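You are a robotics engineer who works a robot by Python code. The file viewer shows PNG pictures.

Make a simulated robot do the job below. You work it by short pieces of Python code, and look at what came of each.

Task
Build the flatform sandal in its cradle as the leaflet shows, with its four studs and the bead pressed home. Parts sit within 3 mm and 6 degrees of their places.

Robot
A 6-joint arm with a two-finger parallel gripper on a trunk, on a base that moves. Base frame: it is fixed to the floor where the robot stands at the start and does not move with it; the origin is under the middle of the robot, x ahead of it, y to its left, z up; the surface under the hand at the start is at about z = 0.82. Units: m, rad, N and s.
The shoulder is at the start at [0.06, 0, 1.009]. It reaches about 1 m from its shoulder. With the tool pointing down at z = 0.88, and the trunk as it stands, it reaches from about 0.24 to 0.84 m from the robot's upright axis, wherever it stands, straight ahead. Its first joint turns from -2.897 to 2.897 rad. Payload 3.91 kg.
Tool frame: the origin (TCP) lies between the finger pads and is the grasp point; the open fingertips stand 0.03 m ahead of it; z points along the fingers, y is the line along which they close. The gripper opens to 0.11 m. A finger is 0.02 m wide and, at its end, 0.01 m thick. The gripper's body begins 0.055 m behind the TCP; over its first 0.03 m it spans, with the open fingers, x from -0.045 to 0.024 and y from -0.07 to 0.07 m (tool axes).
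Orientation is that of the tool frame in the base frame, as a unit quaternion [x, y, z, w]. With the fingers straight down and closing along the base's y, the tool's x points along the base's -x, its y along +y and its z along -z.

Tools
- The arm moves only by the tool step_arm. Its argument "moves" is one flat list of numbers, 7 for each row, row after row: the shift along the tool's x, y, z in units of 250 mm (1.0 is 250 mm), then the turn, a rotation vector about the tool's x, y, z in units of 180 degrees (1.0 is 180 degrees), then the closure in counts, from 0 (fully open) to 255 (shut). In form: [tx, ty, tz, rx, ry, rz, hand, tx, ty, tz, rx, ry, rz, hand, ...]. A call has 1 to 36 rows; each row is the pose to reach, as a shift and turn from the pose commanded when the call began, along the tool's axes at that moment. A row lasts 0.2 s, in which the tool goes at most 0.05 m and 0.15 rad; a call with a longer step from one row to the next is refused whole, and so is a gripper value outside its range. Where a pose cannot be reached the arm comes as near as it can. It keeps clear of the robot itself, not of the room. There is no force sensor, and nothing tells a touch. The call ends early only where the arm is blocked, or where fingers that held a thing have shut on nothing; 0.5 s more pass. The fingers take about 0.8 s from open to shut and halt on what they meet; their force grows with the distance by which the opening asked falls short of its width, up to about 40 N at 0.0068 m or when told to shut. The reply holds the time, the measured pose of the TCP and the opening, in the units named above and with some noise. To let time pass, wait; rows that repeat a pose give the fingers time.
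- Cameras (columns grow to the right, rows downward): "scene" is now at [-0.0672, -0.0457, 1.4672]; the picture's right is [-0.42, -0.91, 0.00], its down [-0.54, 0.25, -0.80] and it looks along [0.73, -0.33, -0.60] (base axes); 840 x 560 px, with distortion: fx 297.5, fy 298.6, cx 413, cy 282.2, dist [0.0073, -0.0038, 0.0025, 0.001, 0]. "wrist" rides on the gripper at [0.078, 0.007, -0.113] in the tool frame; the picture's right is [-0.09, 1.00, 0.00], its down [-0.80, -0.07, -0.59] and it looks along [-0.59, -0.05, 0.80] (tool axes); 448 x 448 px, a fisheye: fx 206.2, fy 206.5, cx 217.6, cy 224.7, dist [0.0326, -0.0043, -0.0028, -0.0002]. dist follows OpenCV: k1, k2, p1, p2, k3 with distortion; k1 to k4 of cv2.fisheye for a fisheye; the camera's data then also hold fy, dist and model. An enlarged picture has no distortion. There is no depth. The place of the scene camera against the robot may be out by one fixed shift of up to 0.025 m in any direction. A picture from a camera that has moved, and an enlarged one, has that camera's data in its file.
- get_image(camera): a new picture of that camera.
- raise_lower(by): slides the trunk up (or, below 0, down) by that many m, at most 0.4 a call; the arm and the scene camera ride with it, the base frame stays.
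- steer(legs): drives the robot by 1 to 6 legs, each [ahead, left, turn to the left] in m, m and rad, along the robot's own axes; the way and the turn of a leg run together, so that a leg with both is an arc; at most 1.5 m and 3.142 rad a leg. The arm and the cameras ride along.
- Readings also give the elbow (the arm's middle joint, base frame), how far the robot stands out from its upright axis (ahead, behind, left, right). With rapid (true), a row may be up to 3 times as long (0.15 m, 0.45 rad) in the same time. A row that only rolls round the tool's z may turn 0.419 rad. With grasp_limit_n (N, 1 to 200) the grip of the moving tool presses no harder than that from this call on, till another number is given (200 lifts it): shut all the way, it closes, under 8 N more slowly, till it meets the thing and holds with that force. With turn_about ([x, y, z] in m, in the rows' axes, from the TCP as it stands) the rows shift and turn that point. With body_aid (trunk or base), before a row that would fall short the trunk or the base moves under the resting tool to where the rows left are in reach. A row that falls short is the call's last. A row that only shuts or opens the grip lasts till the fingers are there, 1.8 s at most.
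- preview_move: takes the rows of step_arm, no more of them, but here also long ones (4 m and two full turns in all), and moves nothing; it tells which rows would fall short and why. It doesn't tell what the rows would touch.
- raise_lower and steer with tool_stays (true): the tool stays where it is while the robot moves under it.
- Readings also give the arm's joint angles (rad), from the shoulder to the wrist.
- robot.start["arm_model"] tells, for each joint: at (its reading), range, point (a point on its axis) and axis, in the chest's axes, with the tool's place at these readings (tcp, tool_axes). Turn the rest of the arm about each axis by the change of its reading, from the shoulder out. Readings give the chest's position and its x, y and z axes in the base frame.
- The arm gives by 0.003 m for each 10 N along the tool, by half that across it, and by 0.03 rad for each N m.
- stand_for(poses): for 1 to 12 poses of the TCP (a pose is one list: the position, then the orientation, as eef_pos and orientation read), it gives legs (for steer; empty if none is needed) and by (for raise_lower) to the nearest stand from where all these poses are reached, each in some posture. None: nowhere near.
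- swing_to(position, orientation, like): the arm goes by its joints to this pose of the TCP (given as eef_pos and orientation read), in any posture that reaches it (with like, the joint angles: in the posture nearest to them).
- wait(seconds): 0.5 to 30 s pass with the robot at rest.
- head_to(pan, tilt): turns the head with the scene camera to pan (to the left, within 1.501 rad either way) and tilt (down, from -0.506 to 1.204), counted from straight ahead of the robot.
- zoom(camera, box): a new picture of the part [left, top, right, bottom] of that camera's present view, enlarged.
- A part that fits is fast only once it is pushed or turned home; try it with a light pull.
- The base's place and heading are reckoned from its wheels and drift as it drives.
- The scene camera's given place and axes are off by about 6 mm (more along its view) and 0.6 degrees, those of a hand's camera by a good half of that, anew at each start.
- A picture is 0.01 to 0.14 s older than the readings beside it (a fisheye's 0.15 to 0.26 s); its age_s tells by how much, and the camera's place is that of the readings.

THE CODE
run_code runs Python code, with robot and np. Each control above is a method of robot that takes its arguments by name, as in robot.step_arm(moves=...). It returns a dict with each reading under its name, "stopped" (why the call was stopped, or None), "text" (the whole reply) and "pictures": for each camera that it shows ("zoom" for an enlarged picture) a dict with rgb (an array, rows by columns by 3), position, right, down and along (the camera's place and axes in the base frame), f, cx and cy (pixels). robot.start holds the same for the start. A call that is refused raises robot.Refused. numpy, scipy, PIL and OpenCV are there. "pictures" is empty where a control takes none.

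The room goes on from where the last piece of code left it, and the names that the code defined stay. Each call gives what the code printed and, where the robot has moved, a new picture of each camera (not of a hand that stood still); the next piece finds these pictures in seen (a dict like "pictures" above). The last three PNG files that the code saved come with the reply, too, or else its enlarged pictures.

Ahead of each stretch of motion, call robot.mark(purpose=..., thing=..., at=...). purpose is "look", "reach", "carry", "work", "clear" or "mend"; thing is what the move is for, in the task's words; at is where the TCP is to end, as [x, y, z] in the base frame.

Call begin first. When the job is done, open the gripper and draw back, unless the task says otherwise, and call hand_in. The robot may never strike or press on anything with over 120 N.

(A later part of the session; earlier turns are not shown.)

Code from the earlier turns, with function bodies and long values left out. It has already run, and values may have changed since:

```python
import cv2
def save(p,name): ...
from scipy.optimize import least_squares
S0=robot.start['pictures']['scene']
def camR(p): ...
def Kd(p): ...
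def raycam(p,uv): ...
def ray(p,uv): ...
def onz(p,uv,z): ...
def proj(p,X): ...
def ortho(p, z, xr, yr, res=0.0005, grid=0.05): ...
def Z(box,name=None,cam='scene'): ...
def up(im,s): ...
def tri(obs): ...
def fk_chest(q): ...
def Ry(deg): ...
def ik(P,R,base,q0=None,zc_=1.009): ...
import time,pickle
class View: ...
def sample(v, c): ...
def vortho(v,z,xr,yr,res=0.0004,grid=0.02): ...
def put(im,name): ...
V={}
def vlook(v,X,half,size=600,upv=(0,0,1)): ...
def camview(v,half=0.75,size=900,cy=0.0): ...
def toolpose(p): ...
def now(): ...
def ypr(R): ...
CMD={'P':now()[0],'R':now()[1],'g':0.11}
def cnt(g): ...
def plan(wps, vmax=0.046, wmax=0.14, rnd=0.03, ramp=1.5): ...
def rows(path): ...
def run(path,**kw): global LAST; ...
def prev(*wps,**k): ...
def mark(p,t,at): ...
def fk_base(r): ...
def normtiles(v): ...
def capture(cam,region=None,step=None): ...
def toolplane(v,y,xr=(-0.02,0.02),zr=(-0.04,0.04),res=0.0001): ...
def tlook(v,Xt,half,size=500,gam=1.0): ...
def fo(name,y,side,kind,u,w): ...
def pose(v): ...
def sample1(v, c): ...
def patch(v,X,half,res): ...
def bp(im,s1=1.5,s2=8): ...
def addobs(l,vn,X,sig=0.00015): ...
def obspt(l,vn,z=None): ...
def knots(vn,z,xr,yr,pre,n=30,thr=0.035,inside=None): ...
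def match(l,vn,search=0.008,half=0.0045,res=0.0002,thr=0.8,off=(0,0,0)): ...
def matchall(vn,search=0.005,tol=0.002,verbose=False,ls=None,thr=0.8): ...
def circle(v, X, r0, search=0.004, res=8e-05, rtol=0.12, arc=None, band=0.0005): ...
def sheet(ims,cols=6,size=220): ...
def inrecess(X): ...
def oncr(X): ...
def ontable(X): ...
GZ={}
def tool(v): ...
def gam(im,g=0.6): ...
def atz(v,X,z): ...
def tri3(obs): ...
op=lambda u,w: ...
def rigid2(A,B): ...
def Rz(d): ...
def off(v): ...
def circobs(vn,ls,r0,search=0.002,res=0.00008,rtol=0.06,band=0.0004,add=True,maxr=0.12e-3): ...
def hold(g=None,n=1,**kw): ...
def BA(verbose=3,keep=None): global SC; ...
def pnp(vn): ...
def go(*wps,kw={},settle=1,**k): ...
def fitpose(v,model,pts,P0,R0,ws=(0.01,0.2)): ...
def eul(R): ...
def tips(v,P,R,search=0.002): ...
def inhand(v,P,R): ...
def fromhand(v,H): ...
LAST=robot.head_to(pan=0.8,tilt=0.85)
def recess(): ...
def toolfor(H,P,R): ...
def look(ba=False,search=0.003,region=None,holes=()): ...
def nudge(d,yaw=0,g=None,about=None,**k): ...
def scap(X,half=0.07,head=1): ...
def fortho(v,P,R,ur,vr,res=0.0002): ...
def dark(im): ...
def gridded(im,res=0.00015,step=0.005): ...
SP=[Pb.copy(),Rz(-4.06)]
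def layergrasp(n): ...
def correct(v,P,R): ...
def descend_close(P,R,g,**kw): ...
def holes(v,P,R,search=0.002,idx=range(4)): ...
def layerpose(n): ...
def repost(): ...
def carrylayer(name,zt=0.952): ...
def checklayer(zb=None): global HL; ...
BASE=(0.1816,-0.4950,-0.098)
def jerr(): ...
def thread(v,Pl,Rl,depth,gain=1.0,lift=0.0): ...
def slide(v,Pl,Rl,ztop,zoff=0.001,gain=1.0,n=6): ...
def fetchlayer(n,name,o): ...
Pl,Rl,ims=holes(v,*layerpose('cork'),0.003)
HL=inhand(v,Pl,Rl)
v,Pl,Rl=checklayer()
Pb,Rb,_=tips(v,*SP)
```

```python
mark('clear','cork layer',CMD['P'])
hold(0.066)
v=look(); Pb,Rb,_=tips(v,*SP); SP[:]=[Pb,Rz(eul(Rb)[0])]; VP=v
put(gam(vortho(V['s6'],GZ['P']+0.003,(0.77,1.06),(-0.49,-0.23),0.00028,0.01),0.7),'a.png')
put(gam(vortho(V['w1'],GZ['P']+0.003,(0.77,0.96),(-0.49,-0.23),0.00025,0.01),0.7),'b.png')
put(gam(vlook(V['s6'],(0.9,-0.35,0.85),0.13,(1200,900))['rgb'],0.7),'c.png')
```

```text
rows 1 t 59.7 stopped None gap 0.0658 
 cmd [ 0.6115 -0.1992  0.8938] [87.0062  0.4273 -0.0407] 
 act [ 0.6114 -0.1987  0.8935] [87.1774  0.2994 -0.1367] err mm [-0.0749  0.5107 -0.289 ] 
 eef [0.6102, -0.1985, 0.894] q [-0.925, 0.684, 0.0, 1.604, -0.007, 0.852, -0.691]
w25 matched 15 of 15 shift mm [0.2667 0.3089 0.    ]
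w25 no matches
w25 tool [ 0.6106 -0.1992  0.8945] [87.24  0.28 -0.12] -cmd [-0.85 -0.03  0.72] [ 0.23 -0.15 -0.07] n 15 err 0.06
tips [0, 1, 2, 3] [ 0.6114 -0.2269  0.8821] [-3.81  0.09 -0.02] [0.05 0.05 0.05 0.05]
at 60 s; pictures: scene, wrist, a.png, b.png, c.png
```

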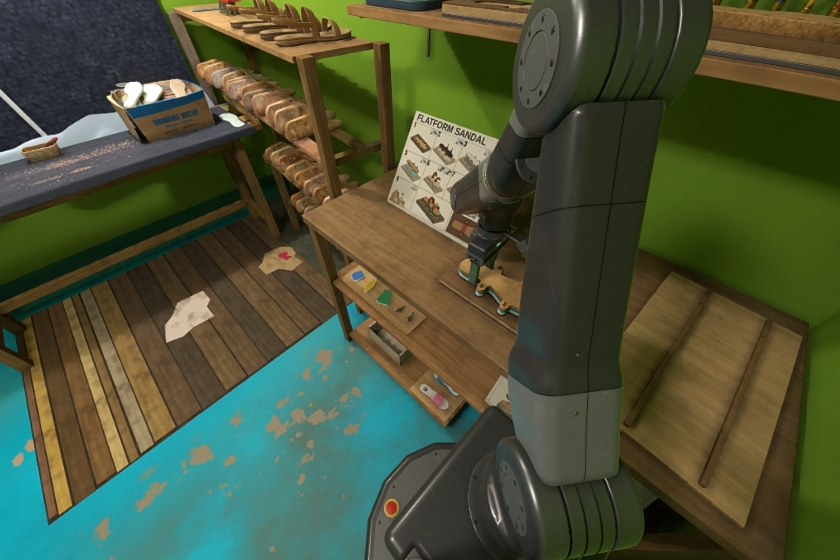

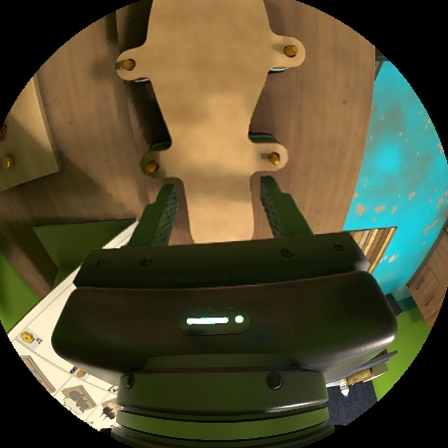

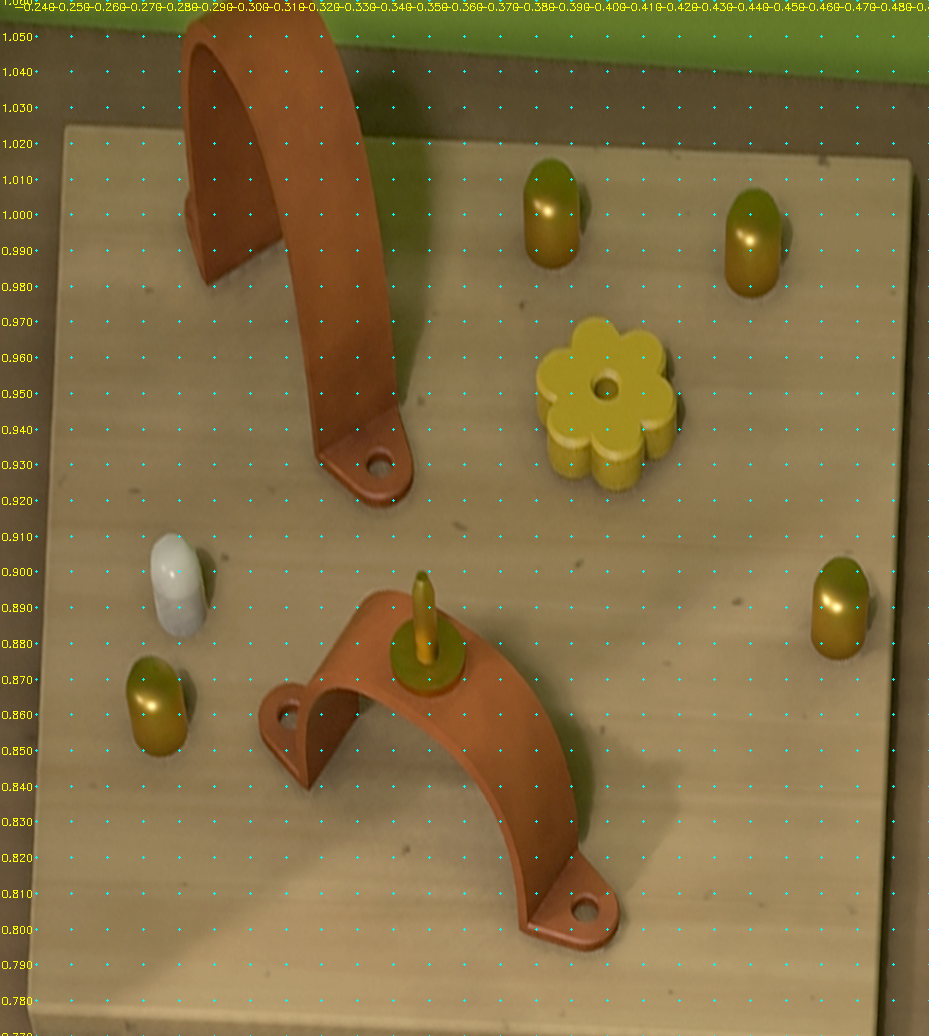

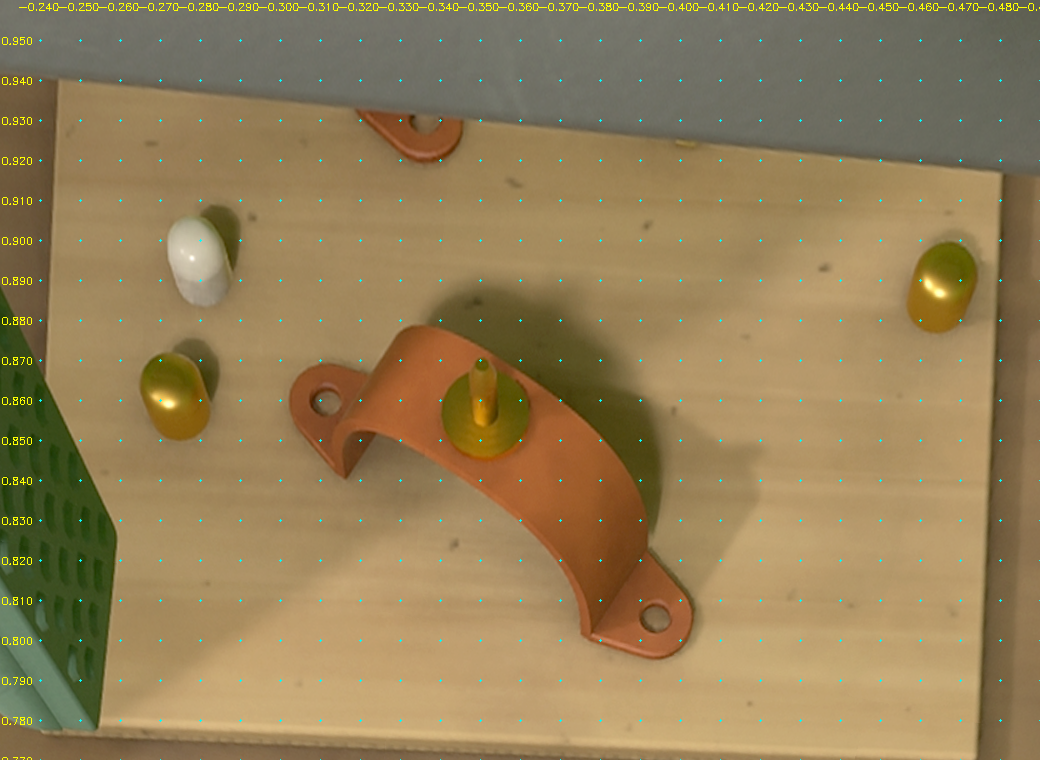

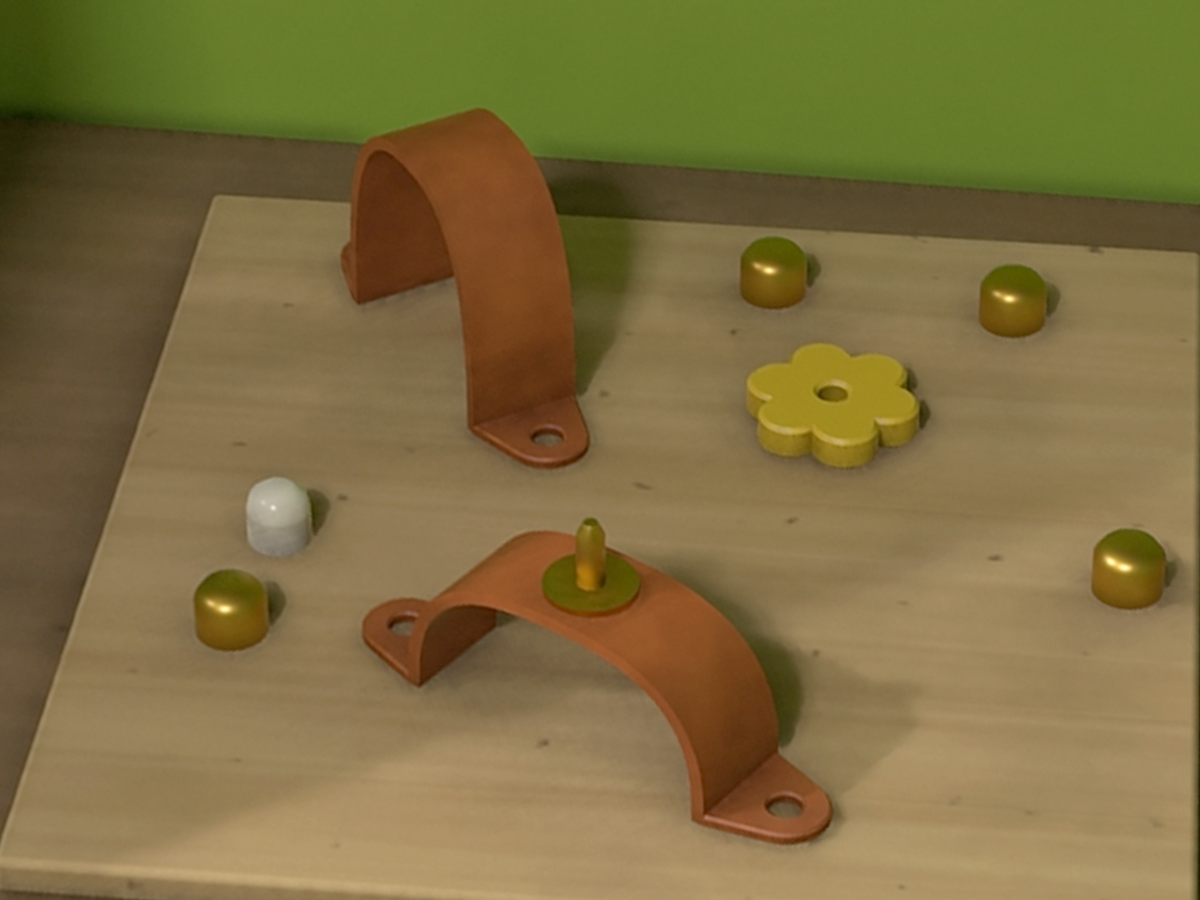

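```python
def vray(p,uv):
    d=p['along']+p['right']*(uv[0]-p['cx'])/p['f']+p['down']*(uv[1]-p['cy'])/p['f']; return p['view'],p['position']+d*0.3
la=vlook(V['s6'],(0.85,-0.175,1.02),0.06,500); lb=vlook(V['w1'],(0.85,-0.175,1.02),0.06,500)
put(np.hstack([la['rgb'],lb['rgb']]),'a.png')
s=scap((0.58,-0.17,1.1),0.15); q,e,pts=ik(*tool(v),BASE,LAST['joint angles']); print(pts[3],pts[4],pts[5])
lc=vlook(s,(0.58,-0.18,1.09),0.13,900); im=gam(lc['rgb'],0.6).copy()
th=-q[0]+BASE[2]; left=np.array([-np.sin(th),np.cos(th),0]); fw=np.array([np.cos(th),np.sin(th),0])
for d in np.arange(0,0.131,0.01): cv2.circle(im,tuple(np.round(proj(lc,pts[5]+d*left)).astype(int).tolist()),2,(255,0,0),-1)
for d,rr,col in ((0.065,0.04,(0,255,255)),(0.10,0.03,(255,255,0))):
    for a in np.linspace(0,6.28,40): cv2.circle(im,tuple(np.round(proj(lc,pts[5]+d*left+rr*(np.cos(a)*fw+np.array([0,0,np.sin(a)])))).astype(int).tolist()),1,col,-1)
put(im,'b.png')
put(gam(vlook(V['w1'],(0.745,-0.085,0.865),0.09,900)['rgb'],0.8),'c.png')
```

```text
[ 0.3996 -0.3297  1.3734] [ 0.4362 -0.2901  1.26  ] [ 0.6096 -0.1988  1.0995]
at 60 s; pictures: a.png, b.png, c.png
```

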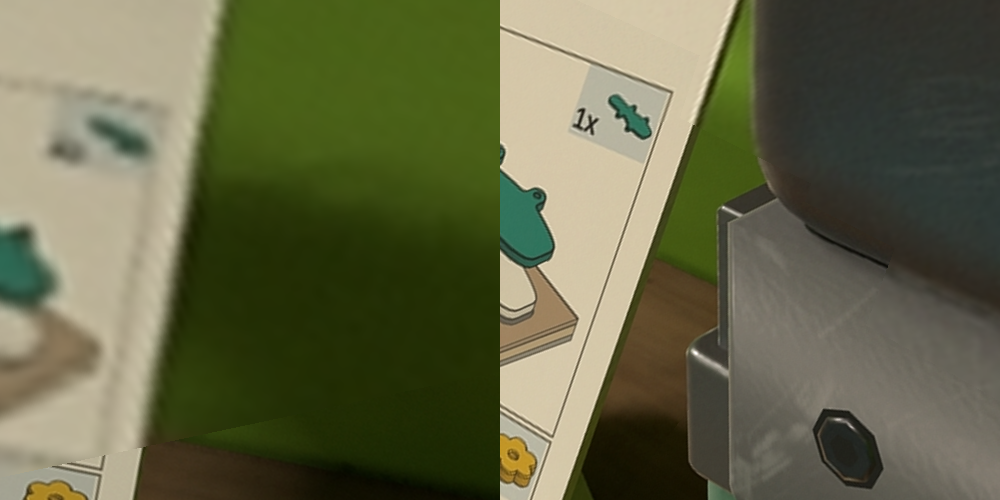

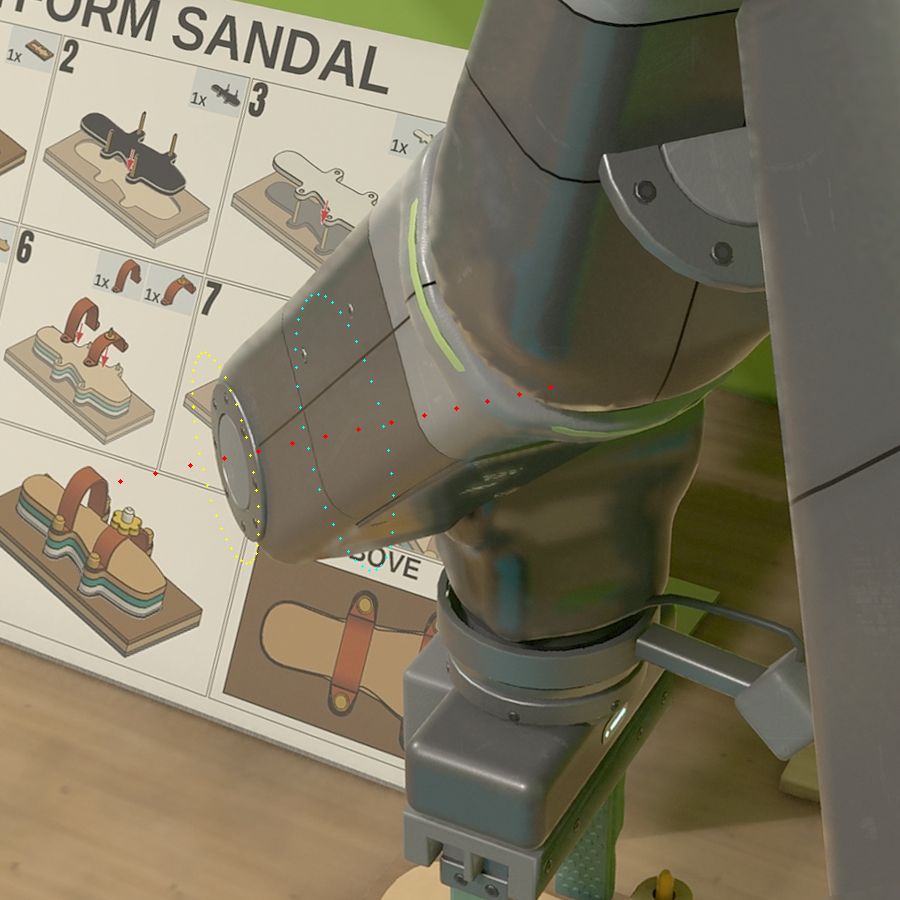

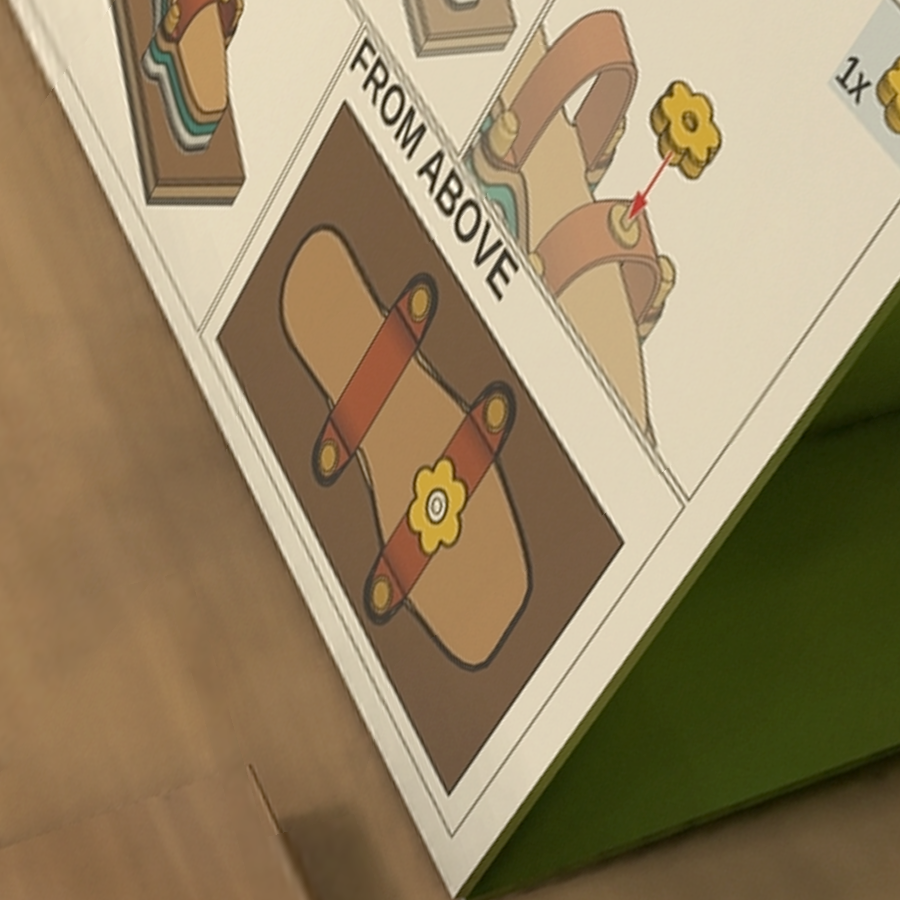

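```python
pc=tri3([vray(la,(172,102)),vray(lb,(171,92))]); print(pc)
def bray(v,uv):
    o,R=pose(v); return v,o+R@raycam(v.base,uv)[0]
top=tri3([bray(V['s6'],(535.5,152)),bray(V['w1'],(387,295)),bray(V['s2'],(64.5,298))]); bot=tri3([bray(V['s6'],(484,256)),bray(V['w1'],(335,137.5)),bray(V['s2'],(119,433))]); print(top,bot)
shelf=tri3([bray(V['s2'],(405,141)),(View('scene',[],S0),pose(View('scene',[],S0))[0]+ray(S0,(549,117))[0])]); print('shelf',shelf)
LT,LB=top[0],bot[0]; la_=np.array([np.sin(np.radians(4.2)),np.cos(np.radians(4.2)),0])
LEAF=np.array([LB+(LT-LB)*a+la_*b+[d,0,0] for a in np.linspace(0,1,60) for b in np.arange(0,0.3,0.01) for d in (0,0.006)])
def clear(path,q0=None):
    q=LAST['joint angles'] if q0 is None else q0; out=[]
    for P,R,g in path:
        q,e,pts=ik(P,R,BASE,q); Rb=Rz(np.degrees(BASE[2]))
        fa=pts[5]-pts[4]; fa/=np.linalg.norm(fa); th=-q[0]+BASE[2]; left=np.array([-np.sin(th),np.cos(th),0])
        ax=pts[5]+0.065*left-pts[4]; ax/=np.linalg.norm(ax); l6=np.cross(ax,R[:,2]); l6/=np.linalg.norm(l6); l6*=np.sign(l6@left)
        S=[(pts[5]+l6*0.068,0.036),(pts[5],0.05),(P-R[:,2]*0.12,0.042)]+[(pts[5]+l6*0.065-ax*d,0.036+min(d,0.12)*0.12) for d in np.arange(0.02,0.36,0.03)]
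        S+=[(P+R@[x,y,z],0.012) for x in (-0.035,0.014) for y in (-0.066,0,0.066) for z in (-0.065,-0.1)]+[(P+R@[0.085,0.007,-0.123],0.025)]
        C=np.array([s[0] for s in S]); r_=np.array([s[1] for s in S])
        dl=(np.linalg.norm(C[:,None]-LEAF[None],axis=2).min(1)-r_).min(); dw=((1.068+(C[:,1]+0.316)*0.073)-C[:,0]-r_).min()
        ds=(np.hypot(np.maximum(0,(shelf[0][0]+(C[:,1]-shelf[0][1])*0.073)-C[:,0]),np.maximum(0,shelf[0][2]-0.03-C[:,2]))-r_).min()
        out.append([dl,dw,ds,e,q[6],q[3]])
    out=np.array(out); print('clear leaflet/wall/shelf',out[:,:3].min(0).round(3),'ikerr',out[:,3].max().round(4),'j7',out[:,4].min().round(2),out[:,4].max().round(2),'elbow min',out[:,5].min().round(2),'rows',len(path))
for P,y in [((0.86,-0.275,0.861),176),((0.892,-0.281,0.861),176),((0.892,-0.281,0.93),176),((0.967,-0.316,0.9),29),((0.997,-0.385,0.861),-4),((0.65,-0.23,0.91),176)]:
    clear([(np.array(P),Ry(y),0)],[-0.5,0.9,0,1,0,1.2,0.4-np.radians(y)])
def vplane(v,P,u,w,ur,wr,res=0.0002,step=0.01):
    us=np.arange(ur[0],ur[1],res); ws=np.arange(wr[1],wr[0],-res); U,W=np.meshgrid(us,ws); o,Rc=pose(v)
    im=gam(sample(v,(np.array(P)+U[...,None]*u+W[...,None]*w-o)@Rc),0.7).copy()
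    for a in np.arange(np.ceil(ur[0]/step)*step,ur[1],step):
        cv2.putText(im,'%d'%round(a*1e3),(int((a-ur[0])/res)-8,10),0,0.35,(255,255,0))
        for b in np.arange(np.ceil(wr[0]/step)*step,wr[1],step): cv2.drawMarker(im,(int(round((a-ur[0])/res)),int(round((wr[1]-b)/res))),(0,255,255),0,3,1); cv2.putText(im,'%d'%round(b*1e3),(1,int((wr[1]-b)/res)+4),0,0.35,(255,255,0))
    return im
Rs=Rz(29); Ps=np.array([0.9666,-0.316,GZ['P']])
put(np.hstack([vplane(V[n],Ps+Rs[:,1]*0.013,Rs[:,0],Rs[:,2],(-0.06,0.06),(-0.01,0.07)) for n in ('s6','s2')]),'a.png')
```

```text
(array([ 0.8422, -0.1584,  1.0598]), array([0.4848, 0.4848]))
(array([ 0.8593, -0.1658,  1.0836]), array([2.2233, 2.2556, 1.7249])) (array([ 0.7074, -0.1574,  0.8312]), array([1.5477, 1.7449, 2.4149]))
shelf (array([ 0.7378, -0.8775,  1.3142]), array([3.4547, 3.4547]))
clear leaflet/wall/shelf [0.015 0.101 0.121] ikerr 0.0 j7 -2.62 -2.62 elbow min 0.94 rows 1
clear leaflet/wall/shelf [0.018 0.068 0.119] ikerr 0.0 j7 -2.65 -2.65 elbow min 0.81 rows 1
clear leaflet/wall/shelf [0.038 0.068 0.073] ikerr 0.0 j7 -2.65 -2.65 elbow min 0.77 rows 1
clear leaflet/wall/shelf [0.071 0.023 0.111] ikerr 0.0 j7 -0.17 -0.17 elbow min 0.41 rows 1
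clear leaflet/wall/shelf [0.133 0.016 0.146] ikerr 0.0 j7 0.31 0.31 elbow min 0.31 rows 1
clear leaflet/wall/shelf [0.089 0.314 0.167] ikerr 0.0 j7 -2.35 -2.35 elbow min 1.55 rows 1
at 60 s; pictures: a.png
```

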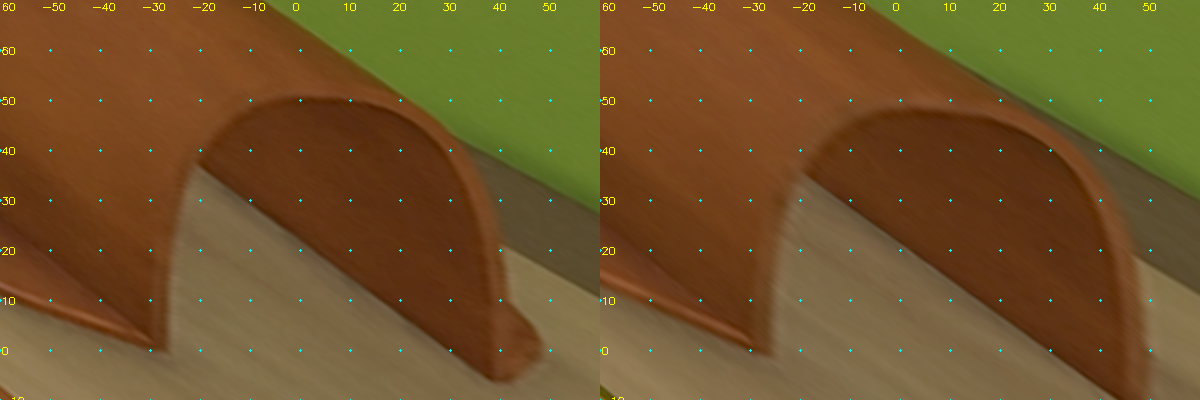

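```python
pp=lambda a,b:Ps+Rs[:,1]*0.013+Rs[:,0]*a*1e-3+Rs[:,2]*b*1e-3
for n,a,b in (('s6',(-26.5,-0.5),(38,-6.5)),('s2',(-25.5,-1),(44.5,-11.5))):
    A=atz(V[n],pp(*a),GZ['P']); B=atz(V[n],pp(*b),GZ['P']); d=B-A; yaw=np.degrees(np.arctan2(d[1],d[0])); print(n,A,B,np.linalg.norm(d),yaw,(A+B)/2-Rz(yaw)[:,1]*0.013)
c=circle(V['s6'],np.array([0.9305,-0.3365,GZ['P']+0.002]),0.0036,0.002); print(c[:3])
yaw=25.0; Ps=c[0]+Rz(yaw)[:,0]*0.0424; Ps[2]=GZ['P']; Rs=Rz(yaw); print(Ps)
put(np.hstack([vplane(V[n],Ps+Rs[:,1]*0.013,Rs[:,0],Rs[:,2],(-0.06,0.06),(-0.01,0.07)) for n in ('s6','s2')]),'a.png')
w=[(np.r_[CMD['P'][:2],0.955],None,None),((0.76,-0.315,0.96),Ry(55),0.055),(np.r_[Ps[:2],0.955],Ry(yaw),0.05),(np.r_[Ps[:2],0.927],None,None)]
clear(plan(w,rnd=0.05,ramp=2.5)); prev(*w,rnd=0.05,ramp=2.5)
print(np.array([p[0] for p in plan(w,rnd=0.05,ramp=2.5)]))
```

```text
s6 [ 0.9364 -0.3175  0.8284] [ 0.9839 -0.2875  0.8284] 0.05624206444466377 32.3369862217148 [ 0.9671 -0.3135  0.8284]
s2 [ 0.9367 -0.3173  0.8284] [ 0.9833 -0.2876  0.8284] 0.055351698633882555 32.55007529703731 [ 0.967  -0.3134  0.8284]
(array([ 0.9312, -0.3362,  0.8304]), np.float64(0.0034666503541878357), np.float64(9.074722477614189e-05))
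[ 0.9696 -0.3183  0.8284]
clear leaflet/wall/shelf [0.067 0.023 0.05 ] ikerr 0.0 j7 -0.69 -0.1 elbow min 0.35 rows 13
13 every row is in reach
[[ 0.6115 -0.1992  0.9025]
 [ 0.6115 -0.1992  0.9287]
 [ 0.6356 -0.218   0.9545]
 [ 0.67   -0.2448  0.957 ]
 [ 0.7044 -0.2717  0.9581]
 [ 0.7398 -0.2971  0.9592]
 [ 0.7805 -0.3125  0.9593]
 [ 0.8239 -0.316   0.9585]
 [ 0.8676 -0.3167  0.9574]
 [ 0.9112 -0.3174  0.9564]
 [ 0.9546 -0.318   0.9528]
 [ 0.9696 -0.3183  0.9357]
 [ 0.9696 -0.3183  0.927 ]]
at 60 s; pictures: scene, wrist, a.png
```

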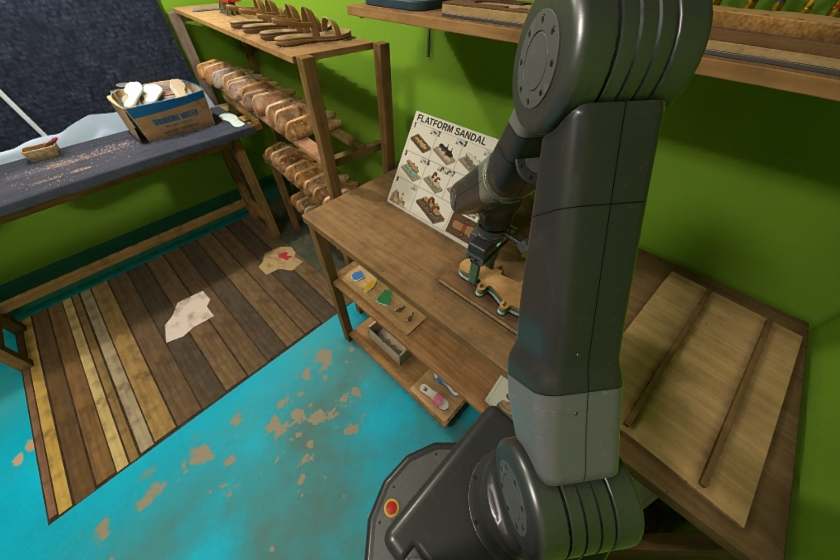

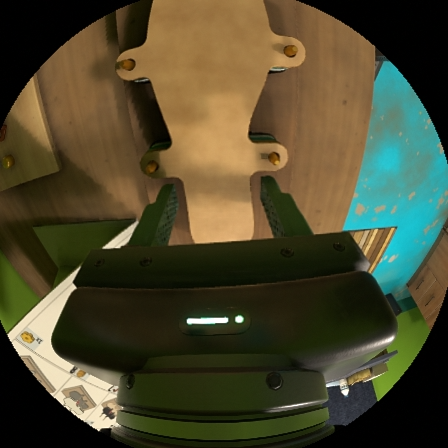

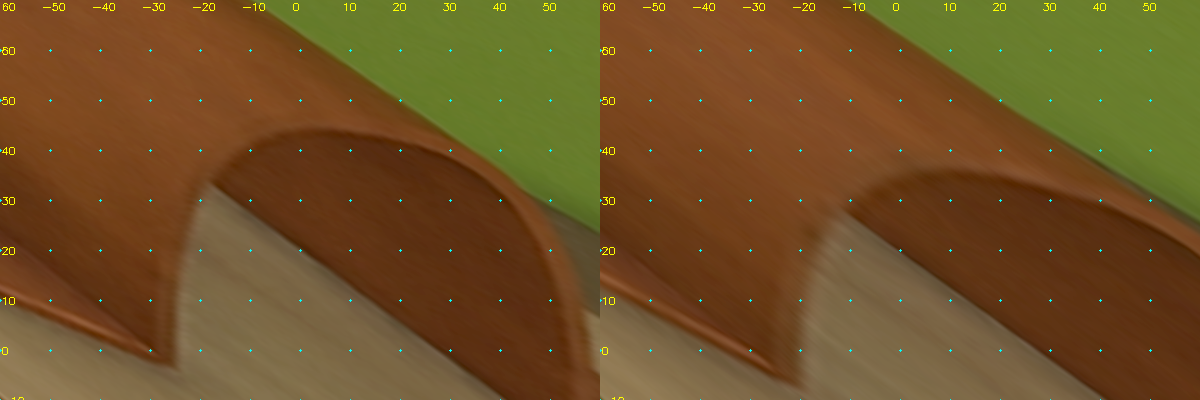

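```python
yaw=32.4; Ps=np.array([0.967,-0.3135,GZ['P']]); Rs=Rz(yaw)
put(np.hstack([vplane(V[n],Ps+Rs[:,1]*0.013,Rs[:,0],Rs[:,2],(-0.06,0.06),(-0.01,0.07)) for n in ('s6','s2')]),'a.png')
w=[(np.r_[CMD['P'][:2],0.955],None,None),((0.76,-0.31,0.96),Ry(58),0.055),(np.r_[Ps[:2],0.955],Ry(yaw),0.05),(np.r_[Ps[:2],0.93],None,None)]
clear(plan(w,rnd=0.05,ramp=2.5))
mark('reach','tall strap',np.r_[Ps[:2],0.9])
go(*w,rnd=0.05,ramp=2.5,settle=2)
v=look(); VS=v
put(gam(camview(v,1.1,(1300,800),-0.45),0.7),'b.png')
put(gam(vortho(v,GZ['P'],(0.79,1.06),(-0.49,-0.23),0.00028,0.01),0.7),'c.png')
```

```text
clear leaflet/wall/shelf [0.063 0.022 0.051] ikerr 0.0 j7 -0.69 -0.23 elbow min 0.36 rows 13
rows 15 t 63.4 stopped None gap 0.0501 
 cmd [ 0.967  -0.3135  0.93  ] [32.4  0.   0. ] 
 act [ 0.9668 -0.312   0.9301] [32.5937 -0.1333 -0.2823] err mm [-0.1767  1.4618  0.062 ] 
 eef [0.9659, -0.3101, 0.9301] q [-0.443, 1.227, 0.0, 0.384, -0.002, 1.531, -0.223]
w26 matched 17 of 17 shift mm [-1.3618 -0.6208  0.    ]
w26 no matches
w26 tool [ 0.968  -0.3116  0.9293] [32.55 -0.09 -0.19] -cmd [ 0.98  1.93 -0.7 ] [ 0.15 -0.09 -0.19] n 17 err 0.1
at 63 s; pictures: scene, wrist, a.png, b.png, c.png
```

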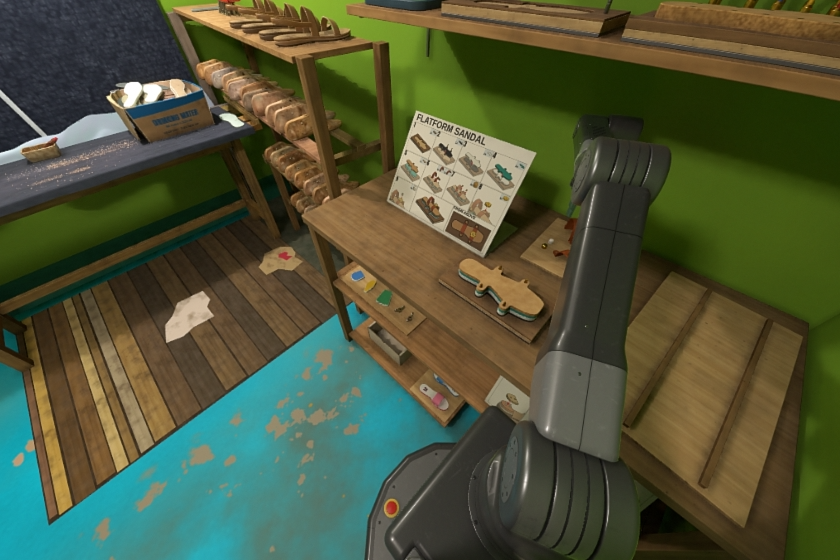

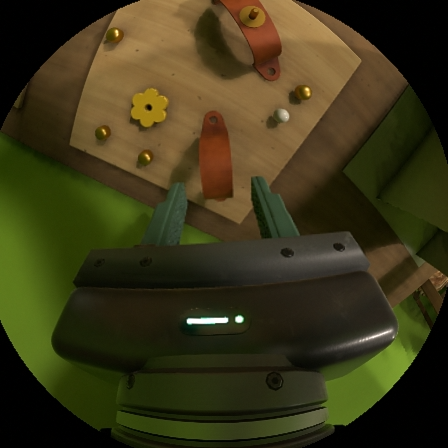

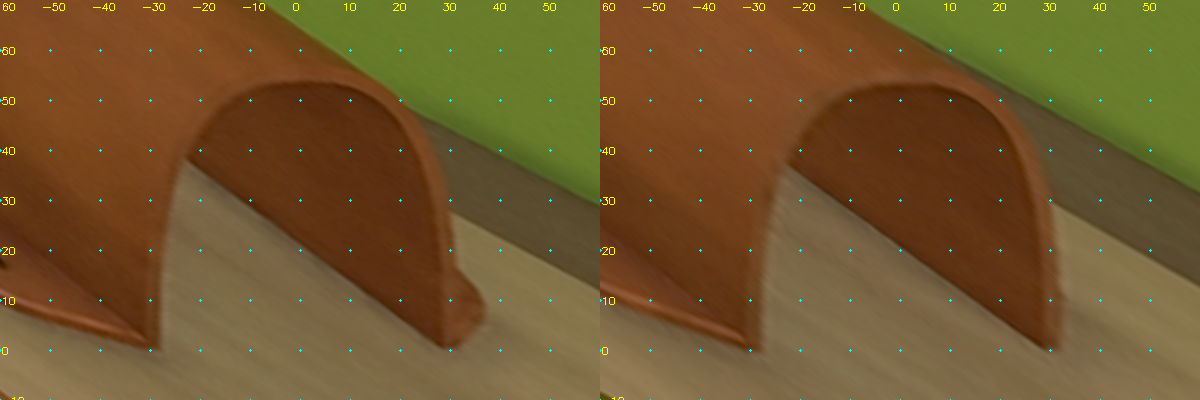

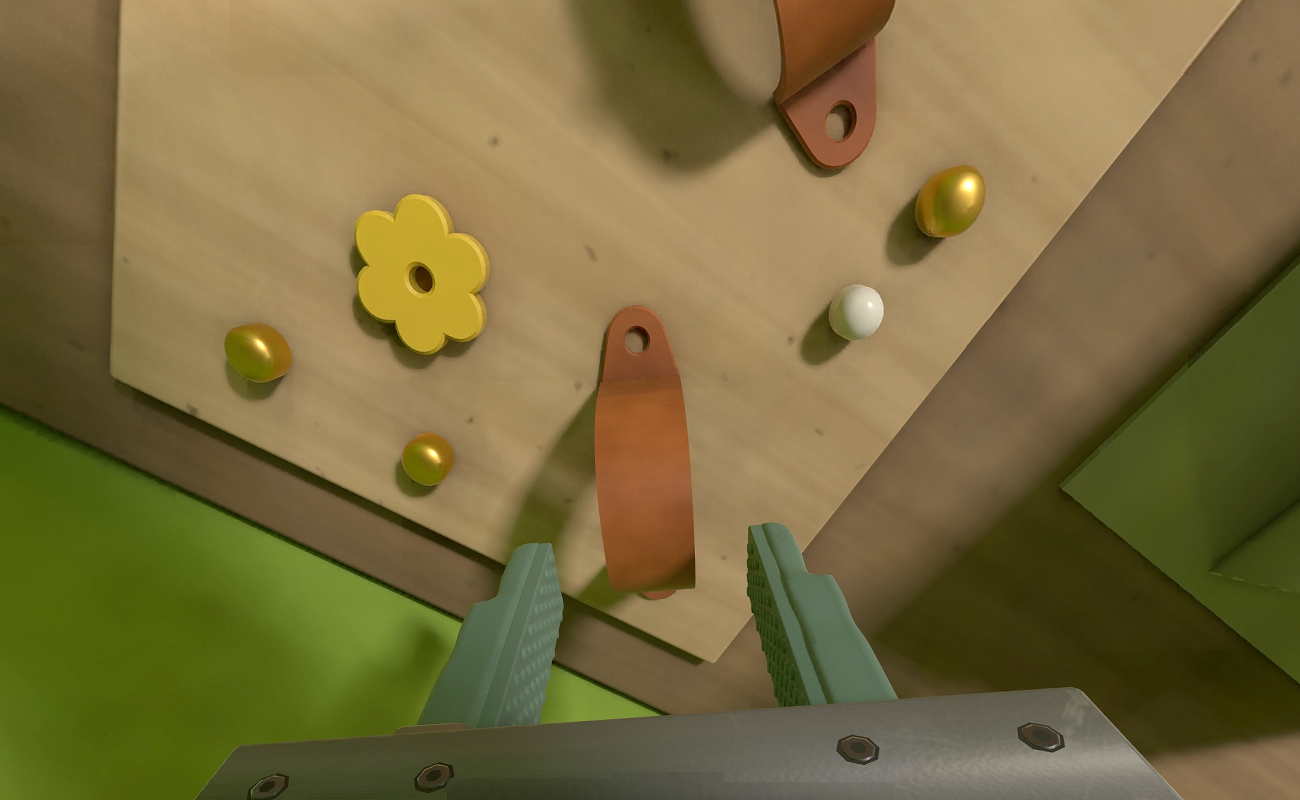

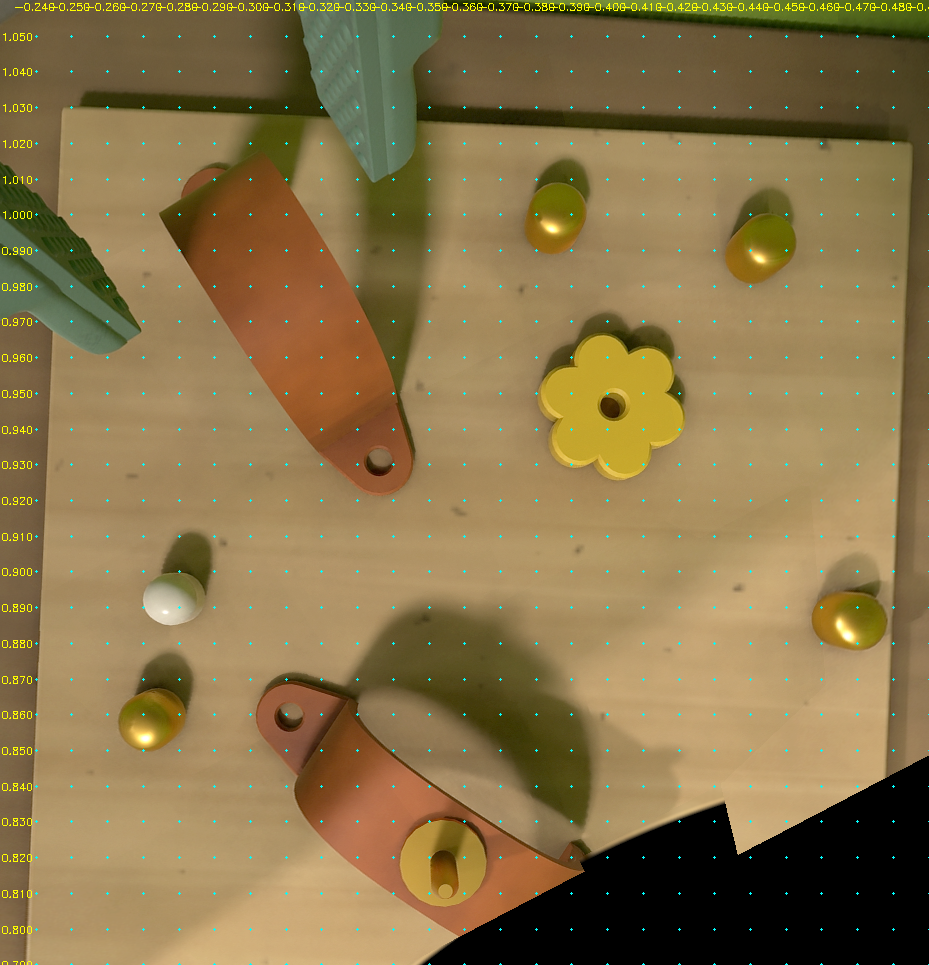

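```python
for n in ('w15','w16','w20','w24'): V[n].touch=1
def onP(X): return True
print(knots(VS.name,GZ['P'],(0.83,1.025),(-0.475,-0.245),'P',30,0.012)); matchall('s6',0.0015,0.001); matchall('w1',0.0015,0.001)
t=time.time(); BA(2); print(time.time()-t)
from scipy.ndimage import map_coordinates
from scipy.spatial import ConvexHull
def prof(r,h,hd,p=2.0):
    a=np.linspace(0,np.pi/2,10); return np.r_[[[r-0.0003,0],[r,0.0003]],np.c_[r*np.cos(a).clip(1e-6)**(2/p),h-hd+hd*np.sin(a)**(2/p)]]
TH=np.linspace(0,2*np.pi,72,endpoint=False)
def revpts(pr): return np.concatenate([np.c_[r*np.cos(TH),r*np.sin(TH),np.full(len(TH),z)] for r,z in pr])
def silh(lv,pts,n=90):
    uv=proj(lv,pts); H=uv[ConvexHull(uv).vertices]; H=np.r_[H,H[:1]]; s=np.r_[0,np.cumsum(np.linalg.norm(np.diff(H,axis=0),axis=1))]; t=np.linspace(0,s[-1],n,endpoint=False)
    C=np.c_[np.interp(t,s,H[:,0]),np.interp(t,s,H[:,1])]; T=np.roll(C,-1,0)-np.roll(C,1,0); N=np.c_[T[:,1],-T[:,0]]; N/=np.linalg.norm(N,axis=1,keepdims=True); return C,N
def edges(lv,C,N,band):
    if 'G' not in lv:
        g=cv2.GaussianBlur(np.log(lv['rgb'].astype(np.float32)+12),(0,0),1.5); lv['G']=np.dstack([g.mean(2)*0.5,g[...,0]-g[...,1],g[...,1]-g[...,2]])
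    t=np.arange(-band,band+0.01,0.5); X=C[:,None]+N[:,None]*t[None,:,None]
    S=np.stack([map_coordinates(lv['G'][...,k],[X[...,1],X[...,0]],order=1) for k in range(3)],-1); D=np.linalg.norm(np.gradient(S,axis=1),axis=2)*np.exp(-0.5*(t/band)**2)
    return C+N*t[D.argmax(1)][:,None]
def sdist(lv,pts,E):
    eq=ConvexHull(proj(lv,pts)).equations; return (E@eq[:,:2].T+eq[:,2]).max(1)
def fitrev(views,P,shape,R=np.eye(3),free=(0,1),bands=(30,14,6,4),mask=None):
    P=np.array(P,float); lvs=[vlook(vv,P+R[:,2]*shape[1]/2,0.016,400) for vv in views]; x=np.r_[0,0,0,shape[:3],shape[3]*1e-2]; free=list(free)
    model=lambda x:revpts(prof(x[3],x[4],x[5],x[6]*100))@R.T+P+R@x[:3]
    for band in bands:
        Es=[]
        for lv in lvs:
            C,N=silh(lv,model(x))
            if mask is not None: m=mask(N); C,N=C[m],N[m]
            Es.append(edges(lv,C,N,band))
        def f(y):
            z=x.copy(); z[free]=y; M=model(z); return np.concatenate([sdist(lv,M,E) for lv,E in zip(lvs,Es)])
        s=least_squares(f,x[free],loss='cauchy',f_scale=max(1,band/5),x_scale=1e-3); x[free]=s.x
    ims=[]
    for lv in lvs:
        im=gam(lv['rgb'],0.7).copy()
        for c in silh(lv,model(x),50)[0]: cv2.circle(im,(int(round(c[0])),int(round(c[1]))),1,(255,0,255),-1)
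        ims.append(im)
    return P+R@x[:3],(x[3],x[4],x[5],x[6]*100),np.median(np.abs(s.fun))*0.08,ims
ST0={'A':(0.9965,-0.3845),'B':(0.9885,-0.4405),'C':(0.887,-0.465),'D':(0.8595,-0.2745),'bead':(0.8925,-0.2808)}; ST={}; ims=[]
for k,xy in ST0.items():
    vs=[VS,V['s6']]+([V['w1']] if k not in 'AB' else [V['s2']])
    P,sh,e,im=fitrev(vs,np.r_[xy,GZ['P']],(0.0075,0.013,0.004,2.0) if k!='bead' else (0.0068,0.015,0.006,2.0),free=(0,1,3,4,5)); ST[k]=(P,sh); ims+=im; print(k,P,np.array(sh)*1e3,e)
put(sheet(ims,6,250),'a.png')
ims=[]
for nm,xy,vs in [('tall',(0.9312,-0.3362),[VS,V['s6']]),('toeL',(0.860,-0.312),[VS,V['w1']]),('toeR',(0.806,-0.394),[V['s6'],V['w1']])]:
    cs=[circle(vv,np.r_[xy,GZ['P']+0.0022],0.0036,0.001,0.00006,0.05,band=0.0003) for vv in vs]; ims+=[c[3] for c in cs]; print(nm,[c[0] for c in cs],[round(c[1]*2e3,2) for c in cs],tri3([(vv,c[0]) for vv,c in zip(vs,cs)]))
put(sheet(ims,6,250),'b.png')
```

```text
1
s6 matched 1 of 1 shift mm [ 0.1188 -0.0092  0.    ]
w1 matched 1 of 1 shift mm [0.0395 0.0082 0.    ]
it 2 cost 528 n 1305 mount [-4.16 -1.9   0.65] [-0.42  0.23  0.22] sd [0.42 0.08 0.94] 
 cmdoff [0.29 0.82 0.63] [-0.11  0.08  0.06] fing [ 0.05 -0.4  -0.04  0.35]
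 planes {'B': 0.8283, 'C': 0.8402, 'P': 0.8282, 'R': 0.8352, 'T': 0.8191, 'cork': 0.8457, 'teal': 0.8455, 'tipA': 0.8835, 'white': 0.8457} median err 0.044 bad [(('teal1', 'w3'), 0.51), (('B68', 's1'), 0.59), (('B3', 'w5'), 0.57), (('C21', 'w8'), 0.51)]
  w25 [ 0.6109 -0.1991  0.8943] [87.23  0.28 -0.17] -cmd [-0.63  0.15  0.58] [ 0.22 -0.15 -0.13] nobs 15
  w26 [ 0.9678 -0.3113  0.9293] [32.55 -0.07 -0.17] -cmd [ 0.76  2.18 -0.68] [ 0.15 -0.07 -0.17] nobs 18
0.3813028335571289
A [ 0.9967 -0.384   0.8282] [   7.6875   13.3682    5.9779 2000.    ] 0.04153020285683624
B [ 0.9883 -0.4401  0.8282] [   7.5563   13.3261    5.0922 2000.    ] 0.05015431366005032
C [ 0.8866 -0.4644  0.8282] [   7.5262   13.4484    5.3155 2000.    ] 0.040249247327576544
D [ 0.8596 -0.2738  0.8282] [   7.5899   13.4168    5.8727 2000.    ] 0.040137019377934284
bead [ 0.8928 -0.2799  0.8282] [   7.1208   14.5383    6.6449 2000.    ] 0.04113916311174407
tall [array([ 0.9303, -0.3359,  0.8304]), array([ 0.9309, -0.3358,  0.8304])] [np.float64(7.51), np.float64(6.96)] (array([ 0.9303, -0.3359,  0.8309]), array([0.0311, 0.0311]))
toeL [array([ 0.8598, -0.3109,  0.8304]), array([ 0.8597, -0.3112,  0.8304])] [np.float64(8.03), np.float64(6.65)] (array([ 0.8598, -0.3111,  0.8303]), array([0.1545, 0.1545]))
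toeR [array([ 0.8061, -0.3934,  0.8304]), array([ 0.806 , -0.3934,  0.8304])] [np.float64(7.13), np.float64(7.43)] (array([ 0.8058, -0.3934,  0.8306]), array([0.0048, 0.0048]))
at 63 s; pictures: a.png, b.png
```

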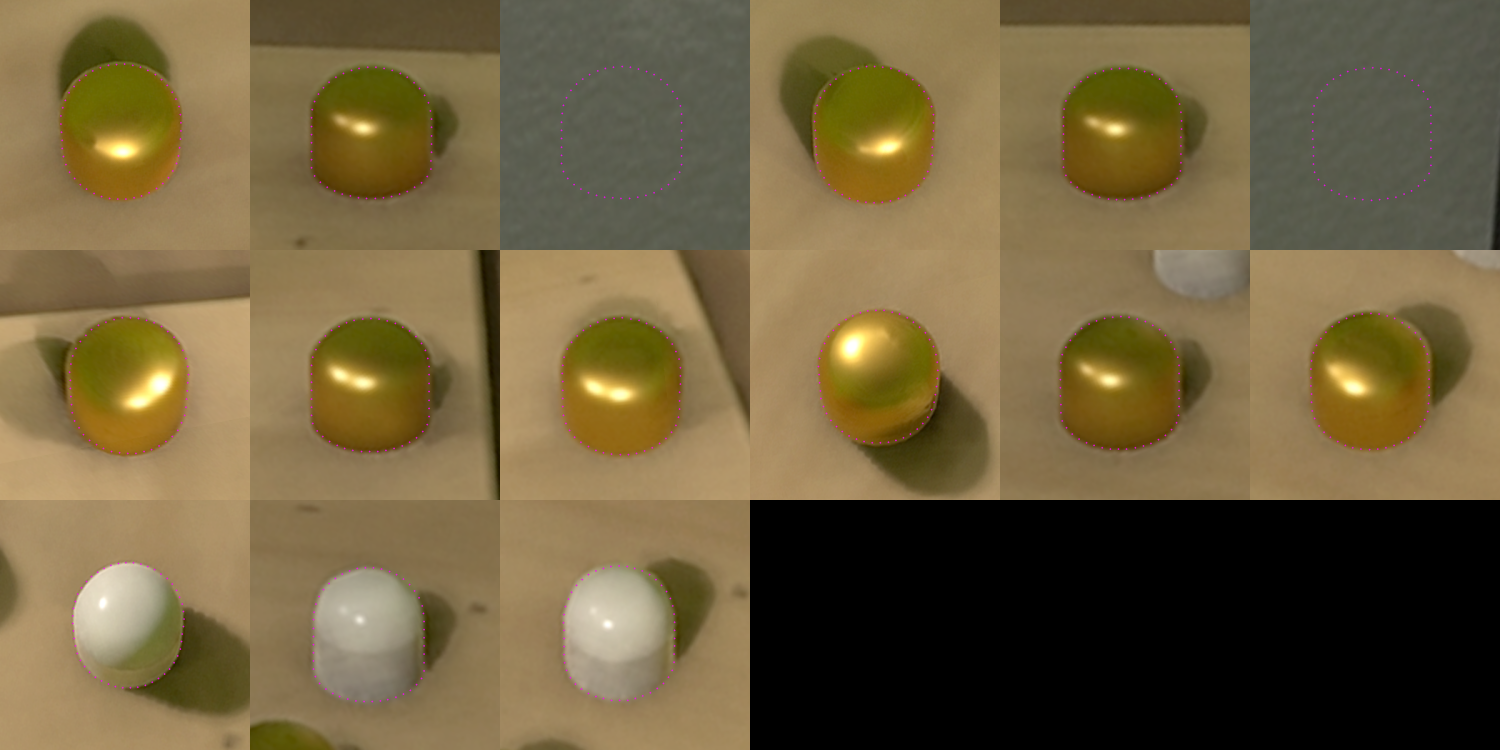

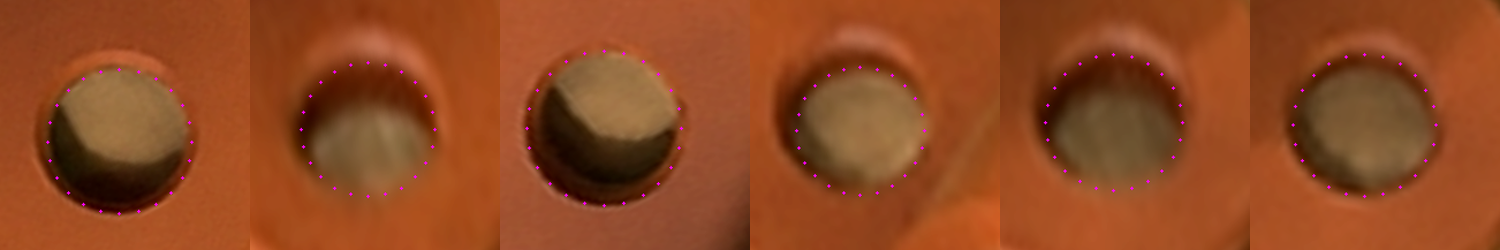

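```python
def archpts(a,b,p,n=40):
    t=np.linspace(0,np.pi,n); return np.c_[-a*np.sign(np.cos(t))*np.abs(np.cos(t))**(2/p),b*np.abs(np.sin(t))**(2/p)]
TALL=dict(L=0.04241,a=0.0312,b=0.057,p=2.6,w=0.013); TOE=dict(L=0.04924,a=0.038,b=0.033,p=2.6,w=0.013)
def strapview(v,P,R,S,half=0.05,size=(700,900),c=None):
    lv=vlook(v,P+R@([-0.012,0,S['b']*0.5] if c is None else c),half,size); im=gam(lv['rgb'],0.7).copy(); A=archpts(S['a'],S['b'],S['p'])
    pts=[np.c_[A[:,0],np.full(len(A),y),A[:,1]] for y in (-S['w'],S['w'])]
    for sx in (-1,1):
        pts.append(np.c_[sx*S['L']+0.0036*np.cos(TH[::4]),0.0036*np.sin(TH[::4]),np.full(18,0.0024)]); t=np.radians(np.arange(-75,76,10)); pts.append(np.c_[sx*(S['L']+0.0092*np.cos(t)),0.0092*np.sin(t),np.full(len(t),0.0024)])
    for u in proj(lv,np.concatenate(pts)@R.T+P): cv2.circle(im,(int(round(u[0])),int(round(u[1]))),1,(0,255,255),-1)
    return im
Rs=Rz(32.4); Ps=np.array([0.9303,-0.3359,GZ['P']])+Rs[:,0]*TALL['L']
a=strapview(VS,Ps,Rs,TALL,0.04)
Pg=Ps+[0,0,0.073]; P,R=correct(VS,Pg,Ry(32.4)); P=0.6*P+0.4*(Pg-[0,0.001,0.0003])
mark('reach','tall strap',Pg)
go((P,R,0.038),vmax=0.02,settle=3)
v=look(); print('strap in tool',inhand(v,Ps,Rs)[0]*1e3)
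put(np.hstack([a,strapview(v,Ps,Rs,TALL,0.04)]),'a.png')
```

```text
rows 6 t 64.7 stopped None gap 0.0381 
 cmd [ 0.9657 -0.3149  0.9015] [32.25    0.0691  0.1721] 
 act [ 0.9652 -0.3148  0.9012] [31.9737  0.1442  0.0713] err mm [-0.4931  0.0866 -0.2437] 
 eef [0.9646, -0.3141, 0.9021] q [-0.44, 1.236, 0.0, 0.443, 0.0, 1.457, -0.218]
w27 matched 14 of 14 shift mm [0.2927 0.3241 0.    ]
w27 no matches
w27 tool [ 0.965  -0.3144  0.9021] [32.03  0.15  0.01] -cmd [-0.61  0.49  0.64] [-0.22  0.08 -0.16] n 14 err 0.04
strap in tool [-1.3771  0.562  73.9303]
at 65 s; pictures: scene, wrist, a.png
```

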